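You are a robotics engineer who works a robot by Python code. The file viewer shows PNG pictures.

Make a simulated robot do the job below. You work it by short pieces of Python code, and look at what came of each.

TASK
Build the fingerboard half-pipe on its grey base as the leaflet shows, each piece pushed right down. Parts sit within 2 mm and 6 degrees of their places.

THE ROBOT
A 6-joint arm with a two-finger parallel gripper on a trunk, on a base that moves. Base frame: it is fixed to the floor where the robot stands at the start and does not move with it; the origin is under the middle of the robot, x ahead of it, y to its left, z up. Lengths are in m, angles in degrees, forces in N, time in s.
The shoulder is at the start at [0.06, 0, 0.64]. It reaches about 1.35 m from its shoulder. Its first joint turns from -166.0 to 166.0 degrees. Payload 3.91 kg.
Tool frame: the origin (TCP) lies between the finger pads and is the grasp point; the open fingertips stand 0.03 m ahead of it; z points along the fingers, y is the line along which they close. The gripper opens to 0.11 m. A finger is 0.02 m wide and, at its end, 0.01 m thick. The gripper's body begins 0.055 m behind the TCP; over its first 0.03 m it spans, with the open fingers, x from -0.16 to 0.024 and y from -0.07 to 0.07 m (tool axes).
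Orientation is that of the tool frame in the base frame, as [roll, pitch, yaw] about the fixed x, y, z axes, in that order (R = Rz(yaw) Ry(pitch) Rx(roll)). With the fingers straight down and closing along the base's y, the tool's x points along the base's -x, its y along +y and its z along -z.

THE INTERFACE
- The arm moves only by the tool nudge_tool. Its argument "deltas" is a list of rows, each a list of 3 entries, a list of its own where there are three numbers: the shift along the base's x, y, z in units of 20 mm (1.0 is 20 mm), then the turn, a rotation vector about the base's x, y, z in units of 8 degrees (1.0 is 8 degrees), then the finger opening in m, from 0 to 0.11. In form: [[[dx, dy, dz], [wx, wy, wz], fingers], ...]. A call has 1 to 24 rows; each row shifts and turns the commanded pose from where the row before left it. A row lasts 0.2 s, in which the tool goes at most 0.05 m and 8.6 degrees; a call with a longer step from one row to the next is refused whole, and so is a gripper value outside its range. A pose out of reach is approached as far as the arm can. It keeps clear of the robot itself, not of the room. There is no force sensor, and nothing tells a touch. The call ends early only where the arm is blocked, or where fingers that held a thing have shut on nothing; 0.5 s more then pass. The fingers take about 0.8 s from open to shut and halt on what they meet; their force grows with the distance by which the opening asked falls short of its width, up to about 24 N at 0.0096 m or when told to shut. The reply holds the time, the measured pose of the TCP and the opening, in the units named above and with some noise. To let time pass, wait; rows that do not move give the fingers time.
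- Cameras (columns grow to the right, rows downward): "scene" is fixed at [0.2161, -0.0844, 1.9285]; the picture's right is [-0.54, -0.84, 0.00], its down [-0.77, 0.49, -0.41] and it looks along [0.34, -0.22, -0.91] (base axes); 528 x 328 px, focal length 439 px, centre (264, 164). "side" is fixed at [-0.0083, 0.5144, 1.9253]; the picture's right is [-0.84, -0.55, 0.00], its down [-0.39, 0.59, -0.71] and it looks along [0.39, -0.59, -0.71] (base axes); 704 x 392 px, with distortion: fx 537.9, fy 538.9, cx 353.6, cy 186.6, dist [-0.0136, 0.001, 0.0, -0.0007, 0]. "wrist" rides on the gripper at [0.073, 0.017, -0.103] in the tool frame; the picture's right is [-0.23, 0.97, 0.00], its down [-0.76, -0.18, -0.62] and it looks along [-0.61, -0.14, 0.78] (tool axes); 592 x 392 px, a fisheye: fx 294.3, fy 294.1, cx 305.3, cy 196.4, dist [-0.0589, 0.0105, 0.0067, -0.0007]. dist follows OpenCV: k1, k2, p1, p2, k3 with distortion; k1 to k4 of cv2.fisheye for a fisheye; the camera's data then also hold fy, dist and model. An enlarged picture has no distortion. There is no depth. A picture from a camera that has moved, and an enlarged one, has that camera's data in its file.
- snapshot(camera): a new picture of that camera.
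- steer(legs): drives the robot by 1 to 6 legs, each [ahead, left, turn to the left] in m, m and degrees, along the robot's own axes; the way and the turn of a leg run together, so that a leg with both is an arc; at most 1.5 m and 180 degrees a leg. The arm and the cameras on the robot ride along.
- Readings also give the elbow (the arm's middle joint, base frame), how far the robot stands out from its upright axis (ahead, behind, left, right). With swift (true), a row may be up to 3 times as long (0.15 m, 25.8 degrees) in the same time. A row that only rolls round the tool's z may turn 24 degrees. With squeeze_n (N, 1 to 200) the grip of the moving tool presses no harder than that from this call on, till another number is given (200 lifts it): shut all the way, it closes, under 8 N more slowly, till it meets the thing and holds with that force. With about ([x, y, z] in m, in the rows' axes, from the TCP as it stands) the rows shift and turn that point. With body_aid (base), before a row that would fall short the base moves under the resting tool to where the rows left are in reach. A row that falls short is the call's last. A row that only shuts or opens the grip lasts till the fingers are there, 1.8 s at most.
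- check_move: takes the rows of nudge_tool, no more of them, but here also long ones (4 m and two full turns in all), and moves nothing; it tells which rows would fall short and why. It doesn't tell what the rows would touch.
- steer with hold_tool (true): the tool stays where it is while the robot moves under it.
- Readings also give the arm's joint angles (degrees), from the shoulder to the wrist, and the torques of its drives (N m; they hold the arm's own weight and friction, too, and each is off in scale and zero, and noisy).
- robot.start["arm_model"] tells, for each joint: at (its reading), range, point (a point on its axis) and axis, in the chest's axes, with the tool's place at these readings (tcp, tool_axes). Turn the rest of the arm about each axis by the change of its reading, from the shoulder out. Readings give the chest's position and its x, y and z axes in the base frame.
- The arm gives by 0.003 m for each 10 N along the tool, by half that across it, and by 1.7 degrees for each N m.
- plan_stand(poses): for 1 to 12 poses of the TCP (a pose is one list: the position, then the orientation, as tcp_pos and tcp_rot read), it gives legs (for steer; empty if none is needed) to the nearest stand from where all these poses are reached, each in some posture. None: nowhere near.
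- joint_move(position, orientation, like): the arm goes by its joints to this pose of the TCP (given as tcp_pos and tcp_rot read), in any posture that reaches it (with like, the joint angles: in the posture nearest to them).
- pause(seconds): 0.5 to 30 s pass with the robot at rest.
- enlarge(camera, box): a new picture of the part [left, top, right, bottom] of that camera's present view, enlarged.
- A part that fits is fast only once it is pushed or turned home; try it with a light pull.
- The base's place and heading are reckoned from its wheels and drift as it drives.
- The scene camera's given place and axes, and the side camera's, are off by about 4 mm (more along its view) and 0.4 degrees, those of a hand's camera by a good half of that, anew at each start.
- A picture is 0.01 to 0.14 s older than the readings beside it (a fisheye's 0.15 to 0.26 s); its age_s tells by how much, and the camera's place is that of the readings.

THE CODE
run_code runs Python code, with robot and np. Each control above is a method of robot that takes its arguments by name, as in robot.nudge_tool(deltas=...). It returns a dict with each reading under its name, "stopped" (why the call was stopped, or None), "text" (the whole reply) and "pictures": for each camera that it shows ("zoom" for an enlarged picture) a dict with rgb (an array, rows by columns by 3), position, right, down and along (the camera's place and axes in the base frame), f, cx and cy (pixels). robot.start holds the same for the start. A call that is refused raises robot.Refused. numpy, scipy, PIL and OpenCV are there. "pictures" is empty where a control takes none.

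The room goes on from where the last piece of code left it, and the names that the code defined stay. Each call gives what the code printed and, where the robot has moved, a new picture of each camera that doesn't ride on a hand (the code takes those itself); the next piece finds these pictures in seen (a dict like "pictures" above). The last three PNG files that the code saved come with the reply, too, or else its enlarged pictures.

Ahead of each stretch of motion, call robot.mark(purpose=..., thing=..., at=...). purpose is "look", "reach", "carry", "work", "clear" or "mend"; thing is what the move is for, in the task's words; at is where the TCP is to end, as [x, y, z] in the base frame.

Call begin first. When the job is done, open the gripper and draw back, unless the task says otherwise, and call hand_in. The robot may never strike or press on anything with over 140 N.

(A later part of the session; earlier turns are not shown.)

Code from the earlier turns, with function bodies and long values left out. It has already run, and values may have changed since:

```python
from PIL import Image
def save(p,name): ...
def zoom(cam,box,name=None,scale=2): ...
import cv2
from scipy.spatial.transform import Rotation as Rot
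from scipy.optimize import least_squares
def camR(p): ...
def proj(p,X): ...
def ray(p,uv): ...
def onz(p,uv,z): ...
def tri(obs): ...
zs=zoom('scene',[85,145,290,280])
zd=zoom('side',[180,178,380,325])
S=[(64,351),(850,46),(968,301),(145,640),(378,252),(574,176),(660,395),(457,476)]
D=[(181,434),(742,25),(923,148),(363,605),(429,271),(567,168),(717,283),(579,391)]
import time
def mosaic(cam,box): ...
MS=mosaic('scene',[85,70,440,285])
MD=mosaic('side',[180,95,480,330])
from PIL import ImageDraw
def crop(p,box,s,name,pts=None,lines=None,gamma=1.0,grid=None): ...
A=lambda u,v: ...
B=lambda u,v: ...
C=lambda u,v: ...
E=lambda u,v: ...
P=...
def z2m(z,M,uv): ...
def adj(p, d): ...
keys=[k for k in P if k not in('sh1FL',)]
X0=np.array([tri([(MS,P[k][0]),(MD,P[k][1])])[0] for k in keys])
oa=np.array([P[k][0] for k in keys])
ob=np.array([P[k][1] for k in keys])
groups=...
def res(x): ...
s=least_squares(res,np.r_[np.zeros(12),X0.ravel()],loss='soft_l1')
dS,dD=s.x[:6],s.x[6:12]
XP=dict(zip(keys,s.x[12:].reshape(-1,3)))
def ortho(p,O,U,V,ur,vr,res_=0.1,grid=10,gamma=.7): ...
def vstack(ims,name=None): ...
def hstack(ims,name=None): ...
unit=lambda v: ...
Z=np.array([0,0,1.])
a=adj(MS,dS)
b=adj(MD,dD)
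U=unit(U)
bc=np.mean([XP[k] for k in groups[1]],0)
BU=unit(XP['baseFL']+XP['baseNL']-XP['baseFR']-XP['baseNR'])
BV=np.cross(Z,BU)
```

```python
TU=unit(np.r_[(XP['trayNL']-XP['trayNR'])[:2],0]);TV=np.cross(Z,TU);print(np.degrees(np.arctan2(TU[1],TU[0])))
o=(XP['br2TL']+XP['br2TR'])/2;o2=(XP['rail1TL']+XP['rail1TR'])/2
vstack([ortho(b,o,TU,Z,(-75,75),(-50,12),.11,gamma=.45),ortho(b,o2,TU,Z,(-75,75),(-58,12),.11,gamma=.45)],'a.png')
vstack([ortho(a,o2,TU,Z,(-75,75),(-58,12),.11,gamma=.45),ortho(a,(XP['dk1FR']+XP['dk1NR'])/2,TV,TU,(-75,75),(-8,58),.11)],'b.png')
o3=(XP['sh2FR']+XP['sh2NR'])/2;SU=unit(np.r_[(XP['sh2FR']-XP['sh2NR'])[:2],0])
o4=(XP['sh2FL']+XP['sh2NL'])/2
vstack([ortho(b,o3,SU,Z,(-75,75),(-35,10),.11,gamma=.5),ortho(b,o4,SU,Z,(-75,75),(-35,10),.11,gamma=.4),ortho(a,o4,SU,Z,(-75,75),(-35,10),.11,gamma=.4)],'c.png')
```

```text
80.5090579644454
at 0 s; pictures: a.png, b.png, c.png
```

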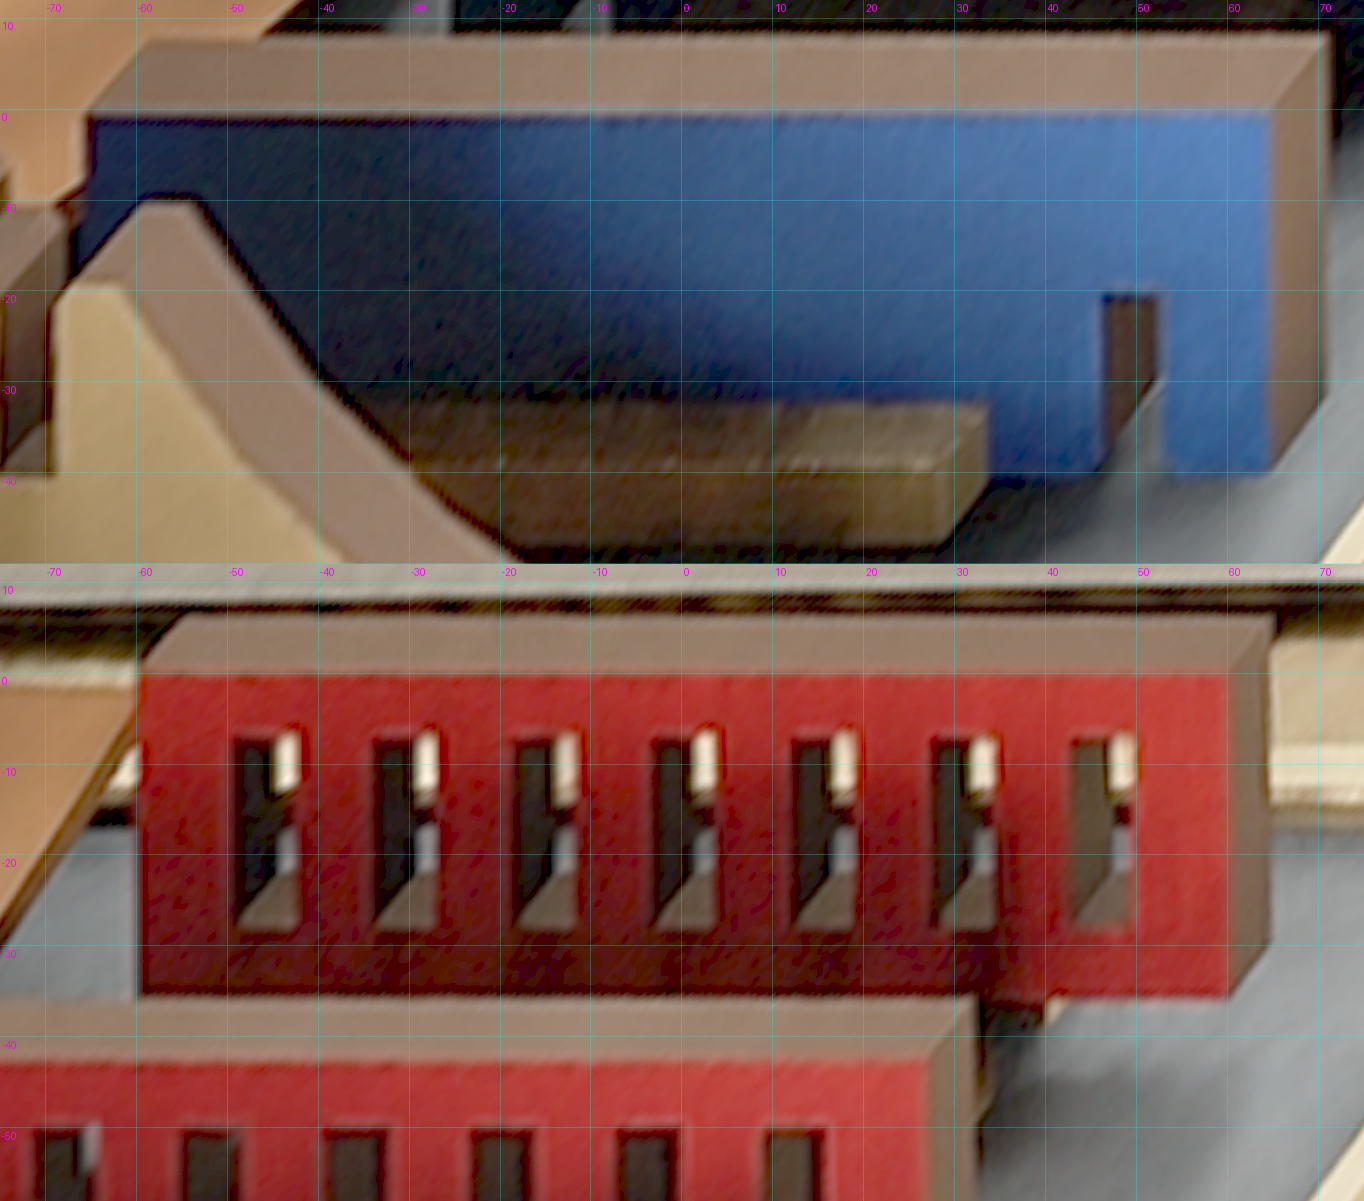

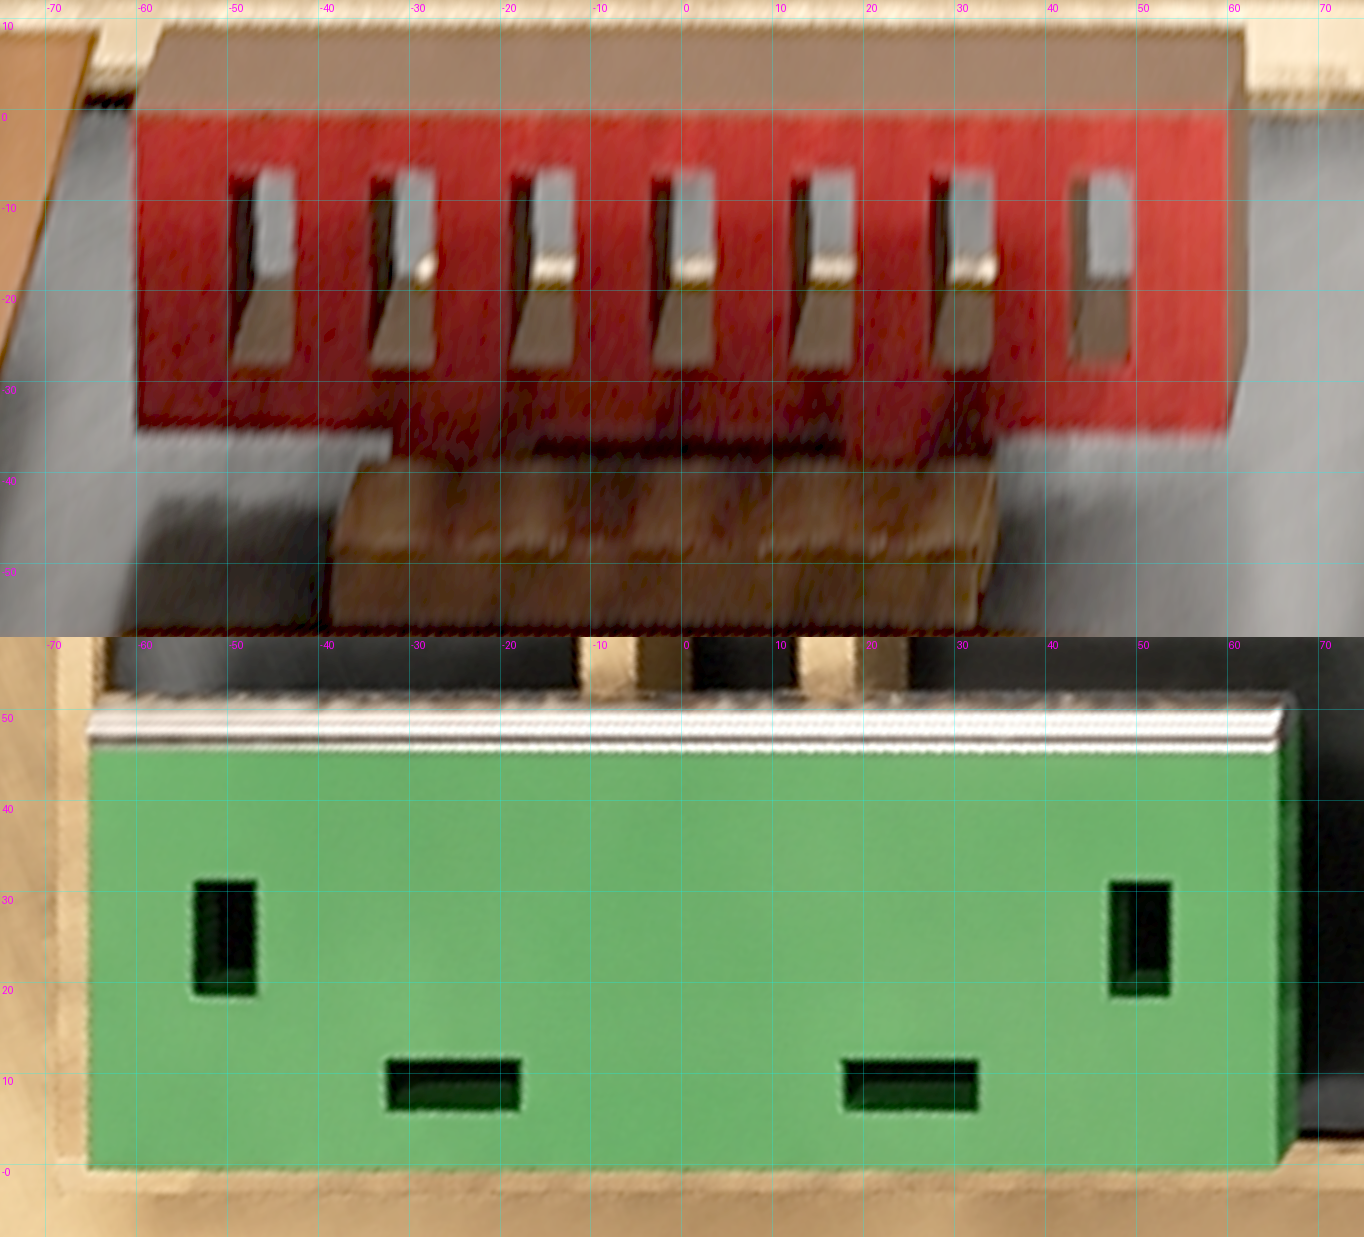

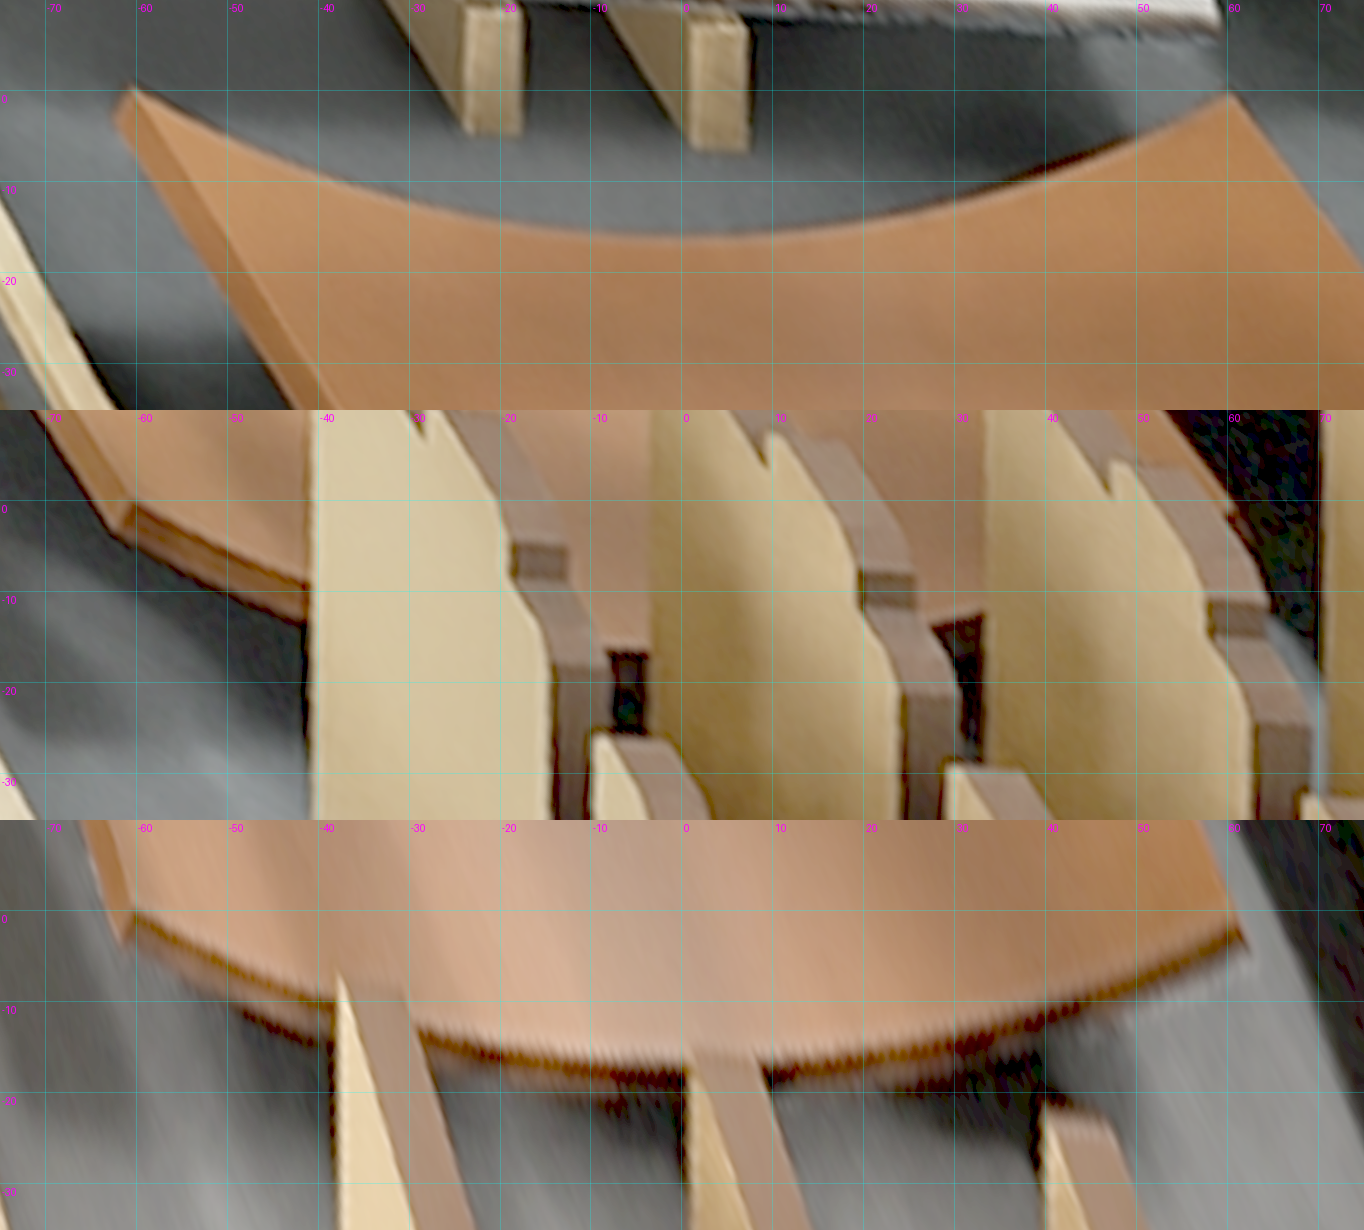

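```python
t=time.time()
for i in range(5):
    w=robot.snapshot(camera='wrist')['pictures']['wrist'];print(np.array2string(w['position'],precision=6),w['right'],w['along'])
print(time.time()-t)
for box in ([200,100,400,230],[200,100,400,230],[300,50,500,180],[150,0,450,250]):
    z=zoom('wrist',box,'a.png');print({k:v for k,v in z.items() if k!='rgb'},z['rgb'].shape)
print([m for m in dir(robot) if not m.startswith('_')])
print(robot.check_move(deltas=[[[0,0,0],[0,0,0],0.11]]))
```

```text
[ 0.1574 -0.531   1.2239] [ 0.2281  0.9736 -0.0017] [ 0.6059 -0.1434 -0.7825]
[ 0.1574 -0.531   1.2239] [ 0.2281  0.9736 -0.0017] [ 0.6059 -0.1434 -0.7825]
[ 0.1574 -0.531   1.2239] [ 0.2281  0.9736 -0.0017] [ 0.6059 -0.1434 -0.7825]
[ 0.1574 -0.531   1.2239] [ 0.2281  0.9736 -0.0017] [ 0.6059 -0.1434 -0.7825]
[ 0.1574 -0.531   1.2239] [ 0.2281  0.9736 -0.0017] [ 0.6059 -0.1434 -0.7825]
4.451564073562622
{'position': array([ 0.1574, -0.531 ,  1.2239]), 'right': array([ 0.2281,  0.9736, -0.0017]), 'down': array([ 0.7621, -0.1775,  0.6226]), 'along': array([ 0.6059, -0.1434, -0.7825]), 'f': 792.6, 'cx': 313.0, 'cy': 391.3, 'age_s': 0.205} (592, 592, 3)
{'position': array([ 0.1574, -0.531 ,  1.2239]), 'right': array([ 0.2281,  0.9736, -0.0017]), 'down': array([ 0.7621, -0.1775,  0.6226]), 'along': array([ 0.6059, -0.1434, -0.7825]), 'f': 792.6, 'cx': 313.0, 'cy': 391.3, 'age_s': 0.205} (592, 592, 3)
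{'position': array([ 0.1574, -0.531 ,  1.2239]), 'right': array([ 0.2281,  0.9736, -0.0017]), 'down': array([ 0.7621, -0.1775,  0.6226]), 'along': array([ 0.6059, -0.1434, -0.7825]), 'f': 626.6, 'cx': 12.3, 'cy': 531.4, 'age_s': 0.205} (592, 592, 3)
{'position': array([ 0.1574, -0.531 ,  1.2239]), 'right': array([ 0.2281,  0.9736, -0.0017]), 'down': array([ 0.7621, -0.1775,  0.6226]), 'along': array([ 0.6059, -0.1434, -0.7825]), 'f': 410.0, 'cx': 309.7, 'cy': 449.1, 'age_s': 0.205} (592, 592, 3)
['Refused', 'start']
{'stopped': None, 'text': 'every row is in reach', 'every row is in reach': '', 'pictures': {}}
at 0 s; pictures: scene, side, a.png
```

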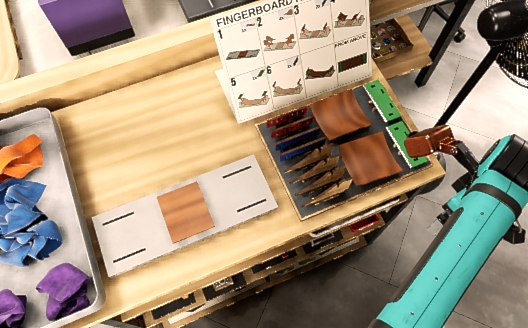

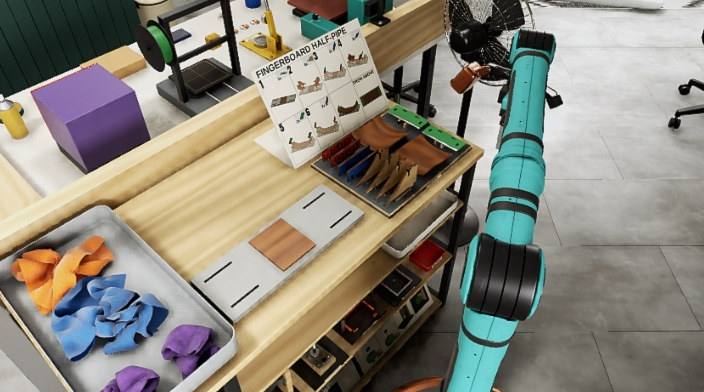

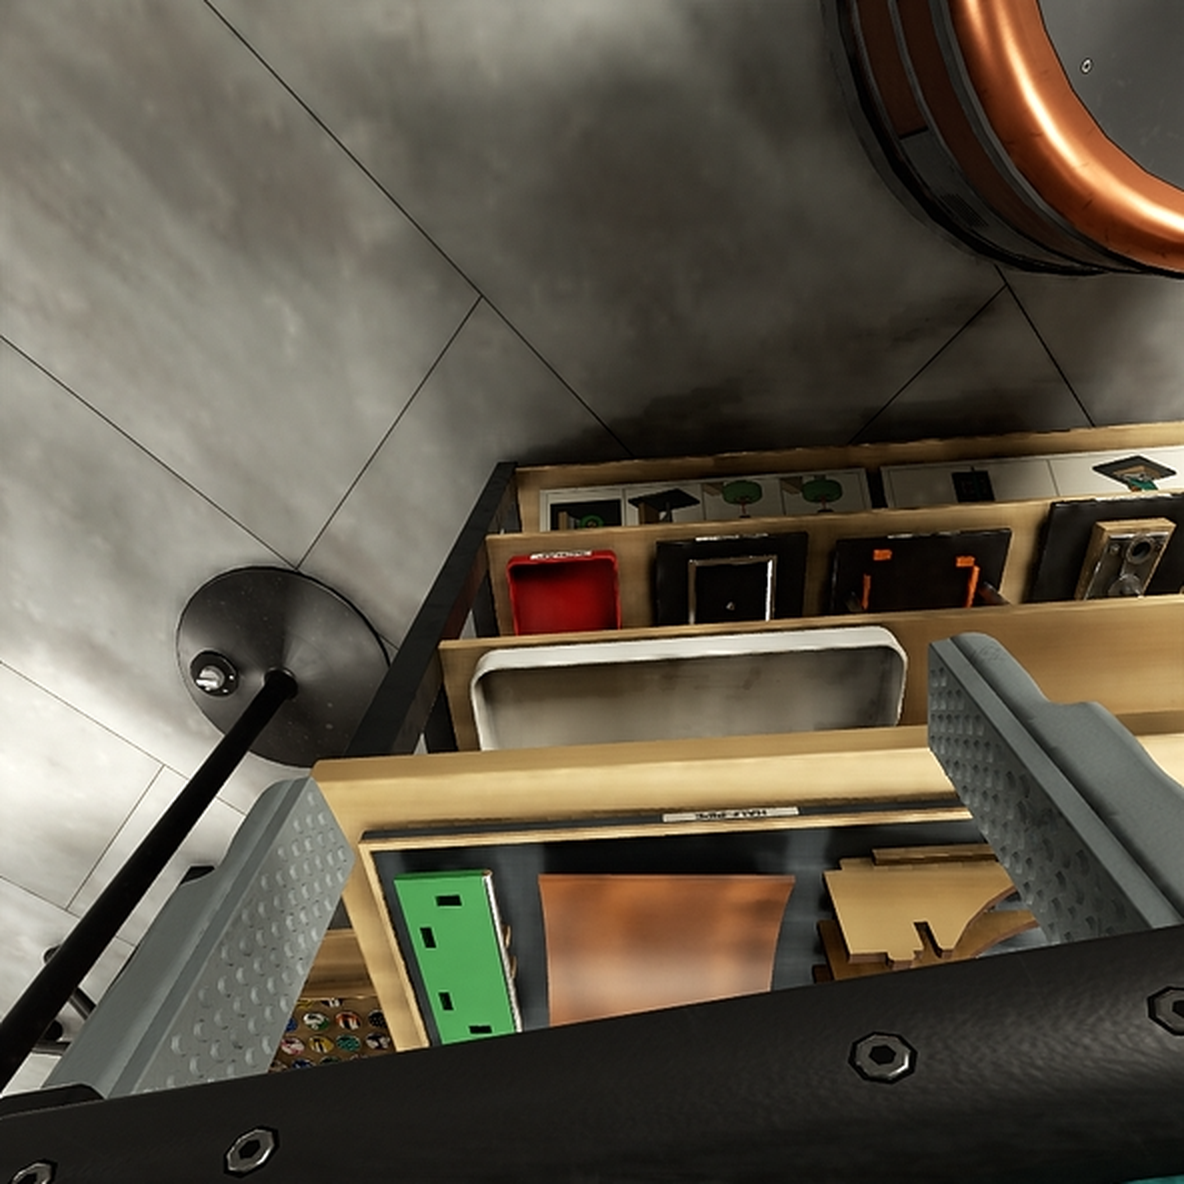

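```python
def T(R,p):
    M=np.eye(4);M[:3,:3]=R;M[:3,3]=p;return M
def Tr(r): return T(Rot.from_euler('xyz',r['tcp_rot'],degrees=True).as_matrix(),r['tcp_pos'])
inv=np.linalg.inv
def ap(M,X): return np.asarray(X,float)@M[:3,:3].T+M[:3,3]
T0=Tr(robot.start)
zw=zoom('wrist',[90,60,540,300])
ortho(zw,ap(T0,[0.01,0,0]),T0[:3,1],-T0[:3,2],(-90,90),(-40,70),.13).save('a.png')
g1=zoom('scene',[385,105,528,250]);g2=zoom('side',[430,20,600,160])
for n,s_,d_ in [('screw',(711,207),(435,222)),('gadget low near corner',(522,236),(317,330)),('gadget far corner',(497,160),(273,285)),('gadget top',(690,92),(385,187))]:
    X,e=tri([(adj(g1,dS),np.array(s_)/2),(adj(g2,dD),np.array(d_)/1.6)]);print(n,X,ap(inv(T0),X),e[0])
s0=adj(robot.start['pictures']['scene'],dS);d0=adj(robot.start['pictures']['side'],dD)
for n,s_,d_ in [('leaf TL',(208,15),(248,68)),('leaf BL',(238,124),(295,169)),('leaf BR',(371,78),(389,108)),('bin FR',(48,108),(108,207)),('bin NR',(102,300),(236,332)),('wall top',(100,52),(130,140))]:
    X,e=tri([(s0,s_),(d0,d_)]);print(n,X,e[0])
print(onz(d0,(357,18),1.07))
z=zoom('wrist',[262,150,380,215],'b.png');crop(z,[0,100,592,500],2.4,'b.png',gamma=.45)
```

```text
screw [ 0.3187 -0.5347  1.2512] [-0.0885  0.0134 -0.1293] 4.56830001249874e-05
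gadget low near corner [ 0.3601 -0.5019  1.188 ] [-0.13    0.0464 -0.0663] 0.0005003629643098712
gadget far corner [ 0.3901 -0.5081  1.2015] [-0.16    0.0402 -0.0798] 4.1639603230253054e-05
gadget top [ 0.3621 -0.5719  1.2378] [-0.132  -0.0237 -0.116 ] 0.0013152698021003184
leaf TL [ 0.9148 -0.3752  1.1307] 0.0009750572633425359
leaf BL [ 0.7627 -0.3492  0.8595] 8.725259233154865e-05
leaf BR [ 0.689  -0.7631  0.8509] 0.0009030459762688238
bin FR [1.0515 0.0688 0.9076] 0.005855349981375726
bin NR [0.521  0.156  0.9047] 0.0036268068484134695
wall top [ 1.1448 -0.1192  0.9424] 0.015569341911191855
[ 0.8861 -0.8681  1.07  ]
at 0 s; pictures: a.png, b.png
```

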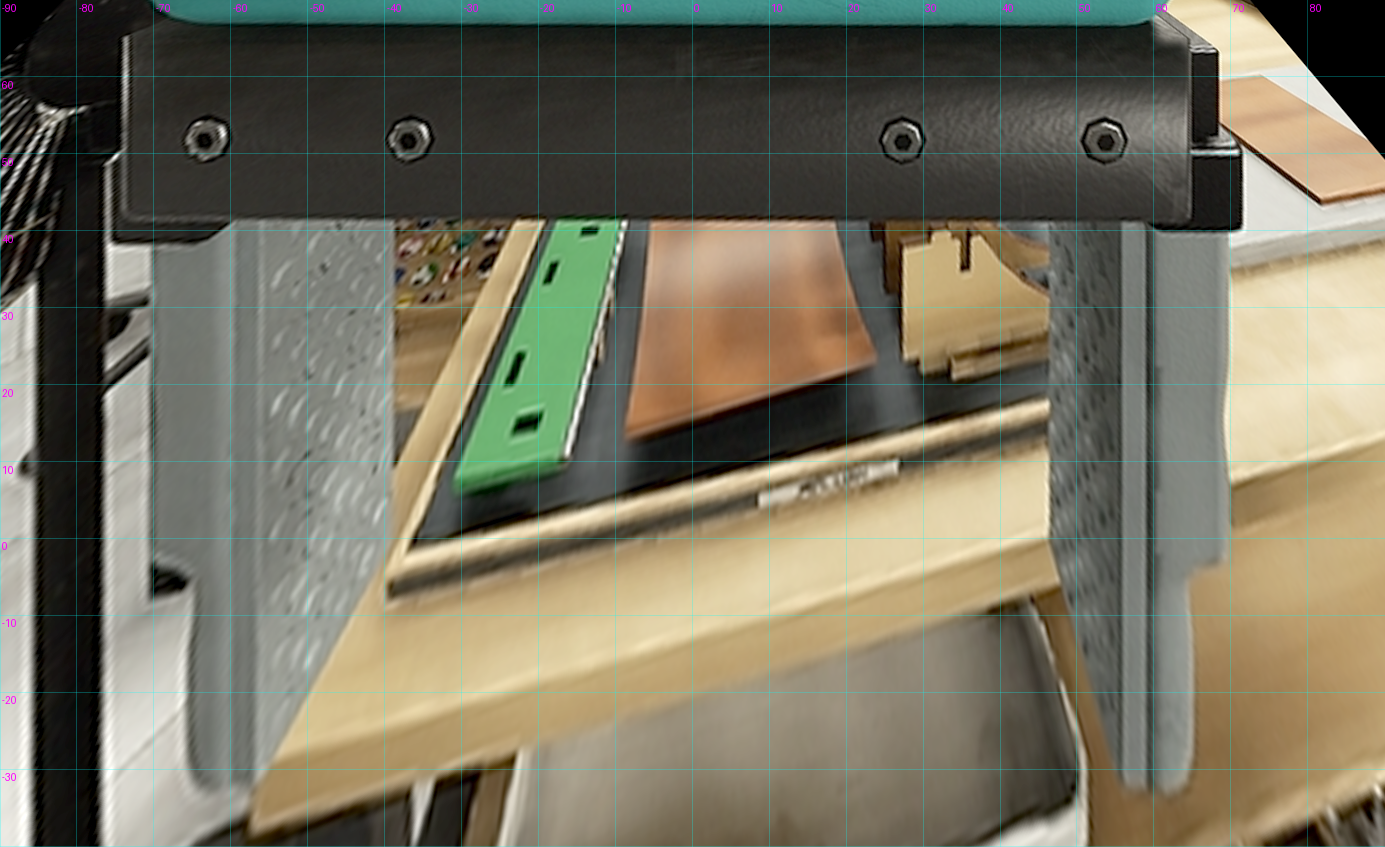

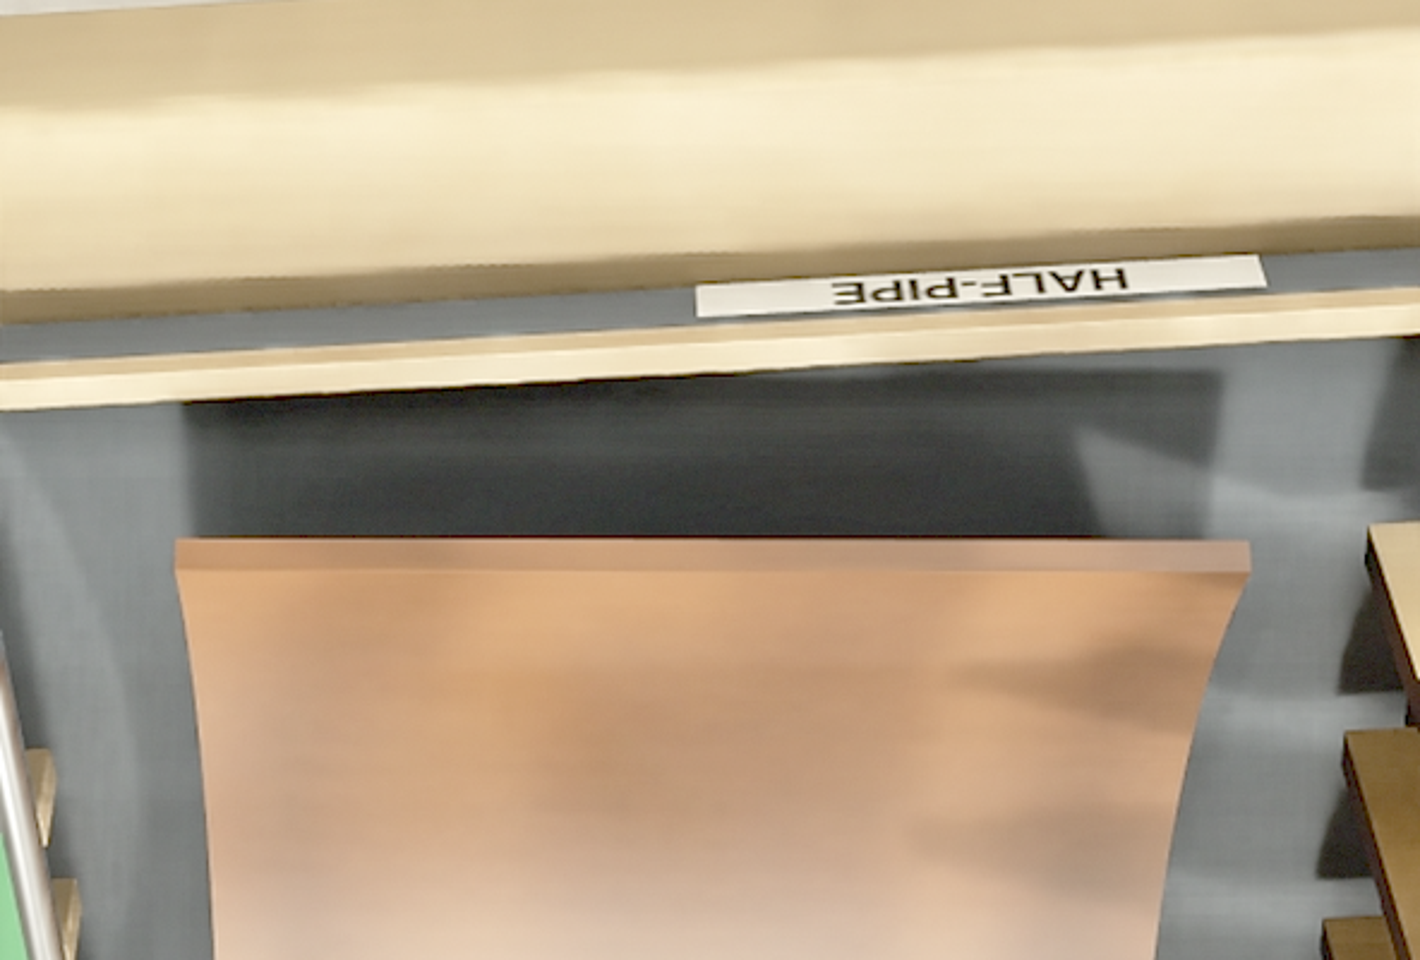

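```python
src=r'''
class Prism:
    # loops: list of 2D polygons in mm; axes (i,j,k): polygon coords go to axes i,j, extrusion lo..hi along k
    def __init__(s,loops,axes,lo,hi,edges=True,skip=None,smooth=25):
        s.loops=[np.array(l,float)/1000 for l in loops];s.ax=axes;s.lo=lo/1000;s.hi=hi/1000
        s.A=np.concatenate(s.loops);s.B=np.concatenate([np.roll(l,-1,0) for l in s.loops]);E=[]
        def p3(q,h):
            v=np.zeros(3);v[axes[0]]=q[0];v[axes[1]]=q[1];v[axes[2]]=h;return v
        if edges:
            for l in s.loops:
                for i in range(len(l)):
                    a,b,c=l[i-1],l[i],l[(i+1)%len(l)]
                    for h in(s.lo,s.hi):E.append([p3(b,h),p3(c,h)])
                    if np.degrees(np.arccos(np.clip(unit(b-a)@unit(c-b),-1,1)))>smooth:E.append([p3(b,s.lo),p3(b,s.hi)])
        if skip:E=[e for e in E if not skip(e[0]*1000,e[1]*1000)]
        s.E=np.array(E).reshape(-1,2,3)
    def hit(s,Pp,c):
        ax=list(s.ax);Pp=Pp[:,ax];d=c[ax]-Pp;h=np.zeros(len(Pp),bool);A,B=s.A,s.B;e=B-A
        with np.errstate(all='ignore'):
            for z in(s.lo,s.hi):
                t=(z-Pp[:,2])/d[:,2];q=Pp[:,:2]+t[:,None]*d[:,:2]
                cr=((A[None,:,1]>q[:,1:2])!=(B[None,:,1]>q[:,1:2]))&(q[:,0:1]<A[None,:,0]+(q[:,1:2]-A[None,:,1])*e[None,:,0]/e[None,:,1])
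                h|=(t>0)&(t<1)&(cr.sum(1)%2==1)
            den=d[:,0:1]*e[None,:,1]-d[:,1:2]*e[None,:,0];wx=A[None,:,0]-Pp[:,0:1];wy=A[None,:,1]-Pp[:,1:2]
            t=(wx*e[None,:,1]-wy*e[None,:,0])/den;u=(wx*d[:,1:2]-wy*d[:,0:1])/den;z=Pp[:,2:3]+t*d[:,2:3]
            h|=((t>0)&(t<1)&(u>=0)&(u<=1)&(z>s.lo)&(z<s.hi)).any(1)
        return h
def rect(x0,x1,y0,y1):return [(x0,y0),(x1,y0),(x1,y1),(x0,y1)]
def crect(x,y,w,h):return rect(x-w/2,x+w/2,y-h/2,y+h/2)
def box(x0,x1,y0,y1,z0,z1,edges=False):return Prism([rect(x0,x1,y0,y1)],(0,1,2),z0,z1,edges)
def camT(p):return T(camR(p).T,p['position'])
def withT(p,M):
    q=dict(p);q['position']=M[:3,3].copy();q['right'],q['down'],q['along']=M[:3,:3].T;return q
def visible(X,c,poses):
    d=c-X;X=X+0.0004*d/np.linalg.norm(d,axis=1)[:,None];ok=np.ones(len(X),bool)
    for n,M in poses.items():
        if kind(n) not in MOD:continue
        Mi=inv(M);Xl=ap(Mi,X);cl=ap(Mi,c)
        for pr in MOD[kind(n)]:
            idx=np.where(ok)[0]
            if getattr(pr,'cam',False) and np.linalg.norm(cl)<0.2:continue
            if len(idx):ok[idx[pr.hit(Xl[idx],cl)]]=False
    return ok
def kind(n):return n.rstrip('0123456789')
def samples(k,step):
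    a=[];d=[]
    for pr in MOD[k]:
        for p0,p1 in pr.E:
            L=np.linalg.norm(p1-p0)
            if L<0.003:continue
            u=(p1-p0)/L;L2=L-0.0012;n=max(1,int(round(L2/step)))
            for i in range(n):a.append(p0+u*(0.0006+(i+.5)*L2/n));d.append(u*L2/n/2)
    return np.array(a),np.array(d)
def measure(p,name,poses,rad_mm,step=0.004,thr=5):
    a,d=samples(kind(name),step);M=poses[name];X=ap(M,a);c=np.asarray(p['position'])
    dep=(X-c)@camR(p)[2];H,W=p['rgb'].shape[:2];q=proj(p,X)
    ok=(dep>0.02)&(q[:,0]>12)&(q[:,0]<W-12)&(q[:,1]>12)&(q[:,1]<H-12)
    a,d,X,q,dep=a[ok],d[ok],X[ok],q[ok],dep[ok]
    if not len(a):return None
    ok=visible(ap(M,a+d),c,poses)&visible(ap(M,a-d),c,poses)
    tq=(proj(p,ap(M,a+d))-proj(p,ap(M,a-d)))/2;L=np.linalg.norm(tq,axis=1);ok&=L>1.2
    a,q,tq,L,dep=a[ok],q[ok],tq[ok],L[ok],dep[ok]
    if not len(a):return None
    n=np.c_[-tq[:,1],tq[:,0]]/L[:,None];ppm=p['f']/dep/1000
    rad=np.maximum(rad_mm*ppm,1.8);R=int(min(45,np.ceil(rad.max())+2));off=np.arange(-R,R+.01,.5);ts=np.linspace(-1,1,9)
    G=q[:,None,None,:]+off[None,:,None,None]*n[:,None,None,:]+ts[None,None,:,None]*tq[:,None,None,:]-.5
    G=G.reshape(len(a),-1,2).astype(np.float32)
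    if '_f' not in p:p['_f']=cv2.GaussianBlur((255*(p['rgb']/255.)**.8).astype(np.float32),(0,0),.6)
    pr=cv2.remap(p['_f'],G[...,0],G[...,1],cv2.INTER_LINEAR,borderMode=cv2.BORDER_REPLICATE).reshape(len(a),len(off),9,3).mean(2)
    g=np.zeros((len(a),len(off)));g[:,1:-1]=np.linalg.norm(pr[:,2:]-pr[:,:-2],axis=2)
    pk=np.zeros_like(g,bool);pk[:,2:-2]=(g[:,2:-2]>=g[:,1:-3])&(g[:,2:-2]>g[:,3:-1])
    from scipy.ndimage import maximum_filter1d
    pk&=g>=maximum_filter1d(g,11,axis=1)*.6
    sc=g*pk*(np.abs(off)[None]<=rad[:,None])*np.exp(-.5*(off[None]/rad[:,None])**2)
    i=sc.argmax(1);j=np.arange(len(a));ok=(sc[j,i]>0)&(g[j,i]>thr);i=np.clip(i,1,len(off)-2)
    with np.errstate(all='ignore'):o=off[i]+.25*(g[j,i-1]-g[j,i+1])/(g[j,i-1]-2*g[j,i]+g[j,i+1])
    ok&=np.isfinite(o)
    if 'valid' in p:
        qq=(q+n*np.nan_to_num(o)[:,None]).astype(int);ok&=p['valid'][np.clip(qq[:,1],0,H-1),np.clip(qq[:,0],0,W-1)]
    if not ok.any():return None
    return dict(a=a[ok],q=(q+n*o[:,None])[ok],n=n[ok],sig=np.hypot(.3+3/g[j,i][ok],.07*ppm[ok]),ppm=ppm[ok],obj=name)
def pdiff(M,M0):return np.r_[M[:3,3]-M0[:3,3],Rot.from_matrix(M[:3,:3]@M0[:3,:3].T).as_rotvec()]
def pplus(M,d):return T(Rot.from_rotvec(d[3:]).as_matrix()@M[:3,:3],M[:3,3]+d[:3])
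def sg(mm,deg):return np.r_[np.ones(3)*np.array(mm)/1000,np.radians(np.ones(3)*np.array(deg))]
def resid(o,p,poses,cam):
    Mo,Mc=poses[o['obj']],poses[cam];X=ap(Mo,o['a']);c=(X-Mc[:3,3])@Mc[:3,:3];f=p['f'];n=o['n']
    r=((f*c[:,:2]/c[:,2:]+[p['cx'],p['cy']]-o['q'])*n).sum(1)
    g=(np.c_[n,-(n*c[:,:2]).sum(1)/c[:,2]]*(f/c[:,2:]))@Mc[:3,:3].T
    return r,np.c_[g,np.cross(X-Mo[:3,3],g)],-np.c_[g,np.cross(X-Mc[:3,3],g)]
def fit(pics,poses,objs,free,rads=(2,1,.5),verbose=True,step=0.004):
    # pics: list of (picture, camera name); free: name -> (prior pose, sigma6)
    poses=dict(poses);names=list(free);ix={n:6*i for i,n in enumerate(names)};N=6*len(names)
    for rad in rads:
        obs=[]
        for p,cam in pics:
            if '_f' not in p:p['_f']=cv2.GaussianBlur((255*(p['rgb']/255.)**.8).astype(np.float32),(0,0),.6)
            pc=withT(p,poses[cam])
            for n in objs:
                o=measure(pc,n,poses,rad,step)
                if o is not None:obs.append((o,p,cam))
        for it in range(12):
            Hh=np.zeros((N,N));bb=np.zeros(N)
            for o,p,cam in obs:
                r,Jo,Jc=resid(o,p,poses,cam);s=np.maximum(o['sig']*1.5,rad*o['ppm']*.6*.7**it);w=1/o['sig']**2/(1+(r/s)**2)**2
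                J=[(ix[k],j) for k,j in((o['obj'],Jo),(cam,Jc)) if k in ix]
                for i1,j1 in J:
                    bb[i1:i1+6]+=j1.T@(w*r)
                    for i2,j2 in J:Hh[i1:i1+6,i2:i2+6]+=j1.T@(w[:,None]*j2)
            for n in names:
                M0,s=free[n];i=ix[n];Wt=np.diag(1/s**2) if np.ndim(s)==1 else s
                Hh[i:i+6,i:i+6]+=Wt;bb[i:i+6]+=Wt@pdiff(poses[n],M0)
            d=-np.linalg.solve(Hh,bb)
            for n in names:poses[n]=pplus(poses[n],d[ix[n]:ix[n]+6])
    Cv=inv(Hh);sd={n:np.sqrt(np.diag(Cv))[ix[n]:ix[n]+6]*np.r_[[1000]*3,[57.3]*3] for n in names}
    if verbose:
        st={}
        for o,p,cam in obs:
            r=resid(o,p,poses,cam)[0];st.setdefault(o['obj'],[]).append('%s n=%d in=%d med=%.2fmm'%(cam,len(r),(abs(r)<2*o['sig']).sum(),np.median(abs(r)/o['ppm'])))
        for k in st:print(' ',k,' | '.join(st[k]))
    fit.obs=obs;fit.sd=sd
    return poses
def overlay(p,cam,poses,objs,name=None,box=None,s=1,gamma=.75):
    pc=withT(p,poses[cam]);H,W=p['rgb'].shape[:2];box=[0,0,W,H] if box is None else [int(v) for v in box]
    im=crop(pc,box,s,None,gamma=gamma);dr=ImageDraw.Draw(im)
    for n in objs:
        a,d=samples(kind(n),.003);M=poses[n];X=ap(M,a);ok=visible(X,pc['position'],poses)&((X-pc['position'])@pc['along']>.02)
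        if not ok.any():continue
        q0=(proj(pc,ap(M,a-d*.55)[ok])-box[:2])*s-.5;q1=(proj(pc,ap(M,a+d*.55)[ok])-box[:2])*s-.5
        for u,v in zip(q0,q1):dr.line([tuple(np.round(u)),tuple(np.round(v))],fill=(0,255,255))
    if name:im.save(name)
    return im
def show(M):return 'p=%s rpy=%s'%(np.round(M[:3,3]*1000,2),np.round(Rot.from_matrix(M[:3,:3]).as_euler('xyz',degrees=True),2))
def Tz(yaw,p):return T(Rot.from_euler('z',yaw,degrees=True).as_matrix(),p)
def Te(rpy,p=(0,0,0)):return T(Rot.from_euler('xyz',rpy,degrees=True).as_matrix(),p)
'''
exec(src);open('lib.py','w').write(src)
MOD={}
UB=210.4
MOD['base']=[Prism([crect(0,0,440.8,160)]+[crect(su*160.4,sv*50,80.7,6.7) for su in(1,-1) for sv in(1,-1)],(0,1,2),-14,0,skip=lambda a,b:a[2]<-1 or b[2]<-1),Prism([crect(0,0,109.4,130)],(0,1,2),0,6)]
arc=[(UB-55-124*np.sin(t),126-124*np.cos(t)) for t in np.radians(np.linspace(10,60,11))]
MOD['rib']=[Prism([[(0,0),(10,0),(10,-8.5),(11.5,-10),(88.5,-10),(90,-8.5),(90,0),(arc[0][0],0)]+arc+[(42.85,64),(41.35,62.5),(41.35,44),(34.65,44),(34.65,62.5),(33.15,64),(29,64),(29,68.5),(27.5,70),(18.5,70),(17,68.5),(17,64),(0,64)]],(0,2,1),-3,3)]
def notch(c):return [(c-4.85,-40),(c-3.35,-38.5),(c-3.35,-20),(c+3.35,-20),(c+3.35,-38.5),(c+4.85,-40)]
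MOD['brace']=[Prism([[(-65,0),(-65,-40)]+notch(-50)+notch(50)+[(65,-40),(65,0)]],(0,2,1),-3,3)]
def tab(c,h=12):return [(c-7,0),(c-7,-h+1.5),(c-5.5,-h),(c+5.5,-h),(c+7,-h+1.5),(c+7,0)]
MOD['rail']=[Prism([[(-60,35),(-60,0)]+tab(-25)+tab(25)+[(60,0),(60,35)]]+[rect(c-3.5,c+3.5,7,28) for c in np.arange(-3,4)*15.33],(0,2,1),-2.5,2.5)]
MOD['deck']=[Prism([rect(-25,23,-65,65)]+[crect(0,s*50,12.7,6.7) for s in(1,-1)]+[crect(-16,s*25,5.7,14.7) for s in(1,-1)],(0,1,2),0,6,skip=lambda a,b:a[0]>22 and b[0]>22),box(20,26,-65,65,0,6.5)]
th=np.radians(np.linspace(-30,30,25))
MOD['sheet']=[Prism([[(120*np.sin(t),120-120*np.cos(t)) for t in th]+[(124*np.sin(t),120-124*np.cos(t)) for t in th[::-1]]],(0,2,1),-65,65)]
MOD['tray']=[Prism([crect(0,0,390,300),crect(0,0,380,290)],(0,1,2),-4,0,skip=lambda a,b:a[2]<-1 or b[2]<-1),box(-195,195,-150,150,-10,-4.2)]
W={'S':camT(adj(MS,dS)),'D':camT(adj(MD,dD))}
W['base']=Tz(80.7,bc);ty=80.5
W['tray']=Tz(ty,(XP['trayFL']+XP['trayNR'])/2)
for i in range(1,5):W['rib%d'%i]=Tz(ty,XP['rib%dtip'%i]-TU*.1338-TV*.003)
for i in(1,2):
    W['brace%d'%i]=Tz(ty,(XP['br%dTL'%i]+XP['br%dTR'%i])/2-TV*.003)
    W['rail%d'%i]=Tz(ty,(XP['rail%dTL'%i]+XP['rail%dTR'%i])/2-TV*.0025-Z*.035)
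    W['deck%d'%i]=Tz(ty,(XP['dk%dFR'%i]+XP['dk%dNR'%i])/2+TU*.025-Z*.006)
    su=XP['sh%dNR'%i]-XP['sh%dFR'%i];su[2]=0;su=unit(su)
    W['sheet%d'%i]=Tz(np.degrees(np.arctan2(su[1],su[0])),(XP['sh%dFR'%i]+XP['sh%dNR'%i])/2-np.cross(Z,su)*.065-Z*.016)
objs=[k for k in W if k not in'SD']
free={k:(W[k],sg(3,2)) for k in objs}
free['base']=(W['base'],sg(3,[.005,.005,2]));free['tray']=(W['tray'],sg(3,[.005,.005,2]))
free['S']=(camT(MS),sg(4,.3));free['D']=(camT(MD),sg(4,.3))
t=time.time();W1=fit([(MS,'S'),(MD,'D')],W,objs,free,rads=(1.5,1,.6));print(time.time()-t)
for k in W1:print(k,show(W1[k]),' in tray:',show(inv(W1['tray'])@W1[k]))
overlay(MD,'D',W1,objs,'a.png',[700,30,1800,830],1.4);overlay(MS,'S',W1,objs,'b.png',[800,30,2130,950],1.2)
```

```text
base S n=615 in=592 med=0.07mm | D n=646 in=646 med=0.06mm
  tray S n=461 in=356 med=0.15mm | D n=411 in=265 med=0.29mm
  rib1 S n=119 in=117 med=0.06mm | D n=110 in=105 med=0.07mm
  rib2 S n=119 in=117 med=0.06mm | D n=113 in=110 med=0.07mm
  rib3 S n=117 in=115 med=0.07mm | D n=115 in=114 med=0.08mm
  rib4 S n=120 in=114 med=0.06mm | D n=130 in=129 med=0.05mm
  brace1 S n=118 in=117 med=0.11mm | D n=117 in=114 med=0.09mm
  rail1 S n=214 in=211 med=0.07mm | D n=219 in=215 med=0.11mm
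  deck1 S n=112 in=109 med=0.06mm | D n=97 in=96 med=0.07mm
  sheet1 S n=182 in=181 med=0.05mm | D n=112 in=112 med=0.03mm
  brace2 S n=123 in=120 med=0.13mm | D n=114 in=112 med=0.12mm
  rail2 S n=215 in=207 med=0.11mm | D n=202 in=193 med=0.11mm
  deck2 S n=83 in=77 med=0.06mm | D n=102 in=102 med=0.06mm
  sheet2 S n=181 in=162 med=0.09mm | D n=131 in=131 med=0.06mm
1.142005205154419
S p=[ 220.04  -89.79 1929.63] rpy=[-156.11   -0.02 -122.46]  in tray: p=[ 404.35  403.64 1064.74] rpy=[-156.11   -0.02  156.85]
D p=[  -2.1   513.89 1919.45] rpy=[-134.77   -0.31 -146.69]  in tray: p=[ 964.15  720.48 1054.56] rpy=[-134.76   -0.3   132.62]
base p=[ 610.28 -104.    869.62] rpy=[-0.   -0.   80.88]  in tray: p=[453.45  16.21   4.75] rpy=[-0.   -0.    0.19]
tray p=[ 552.94 -554.1   864.88] rpy=[ 0.    0.   80.69]  in tray: p=[ 0. -0.  0.] rpy=[-0.  0.  0.]
rib1 p=[ 544.99 -504.64  871.28] rpy=[ 0.18 -0.09 80.71]  in tray: p=[47.53 15.84  6.4 ] rpy=[ 0.18 -0.09  0.02]
rib2 p=[ 511.39 -499.13  871.34] rpy=[ 0.17 -0.05 80.68]  in tray: p=[47.53 49.9   6.46] rpy=[ 0.17 -0.05 -0.01]
rib3 p=[ 477.88 -493.77  871.25] rpy=[ 0.17 -0.02 80.7 ]  in tray: p=[47.4  83.83  6.37] rpy=[ 0.16 -0.02  0.01]
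rib4 p=[ 444.15 -488.35  871.35] rpy=[ 0.25  0.07 80.63]  in tray: p=[ 47.3  117.99   6.46] rpy=[ 0.25  0.07 -0.06]
brace1 p=[ 626.04 -454.97  901.22] rpy=[-0.37  0.15 80.59]  in tray: p=[109.65 -56.11  36.34] rpy=[-0.38  0.15 -0.1 ]
rail1 p=[ 693.11 -465.97  871.82] rpy=[ 0.71  0.01 80.66]  in tray: p=[ 109.65 -124.07    6.95] rpy=[ 0.71  0.01 -0.03]
deck1 p=[ 599.34 -722.32  875.57] rpy=[ 0.2   0.64 80.72]  in tray: p=[-158.5   -72.99   10.69] rpy=[0.2  0.64 0.03]
sheet1 p=[ 623.28 -595.92  872.65] rpy=[  0.13   0.02 170.89]  in tray: p=[-29.89 -76.18   7.77] rpy=[ 0.13  0.02 90.2 ]
brace2 p=[ 592.5  -449.49  901.31] rpy=[-0.15  0.03 80.65]  in tray: p=[109.63 -22.12  36.43] rpy=[-0.15  0.02 -0.04]
rail2 p=[ 659.57 -460.5   872.02] rpy=[ 0.55  0.04 80.64]  in tray: p=[109.61 -90.09   7.14] rpy=[ 0.54  0.04 -0.05]
deck2 p=[ 457.51 -690.97  875.74] rpy=[ 0.11  0.64 80.65]  in tray: p=[-150.5    72.03   10.85] rpy=[ 0.1   0.64 -0.04]
sheet2 p=[ 474.98 -581.19  872.86] rpy=[  0.1    0.11 166.77]  in tray: p=[-39.34  72.55   7.98] rpy=[ 0.1   0.11 86.08]
at 0 s; pictures: a.png, b.png
```

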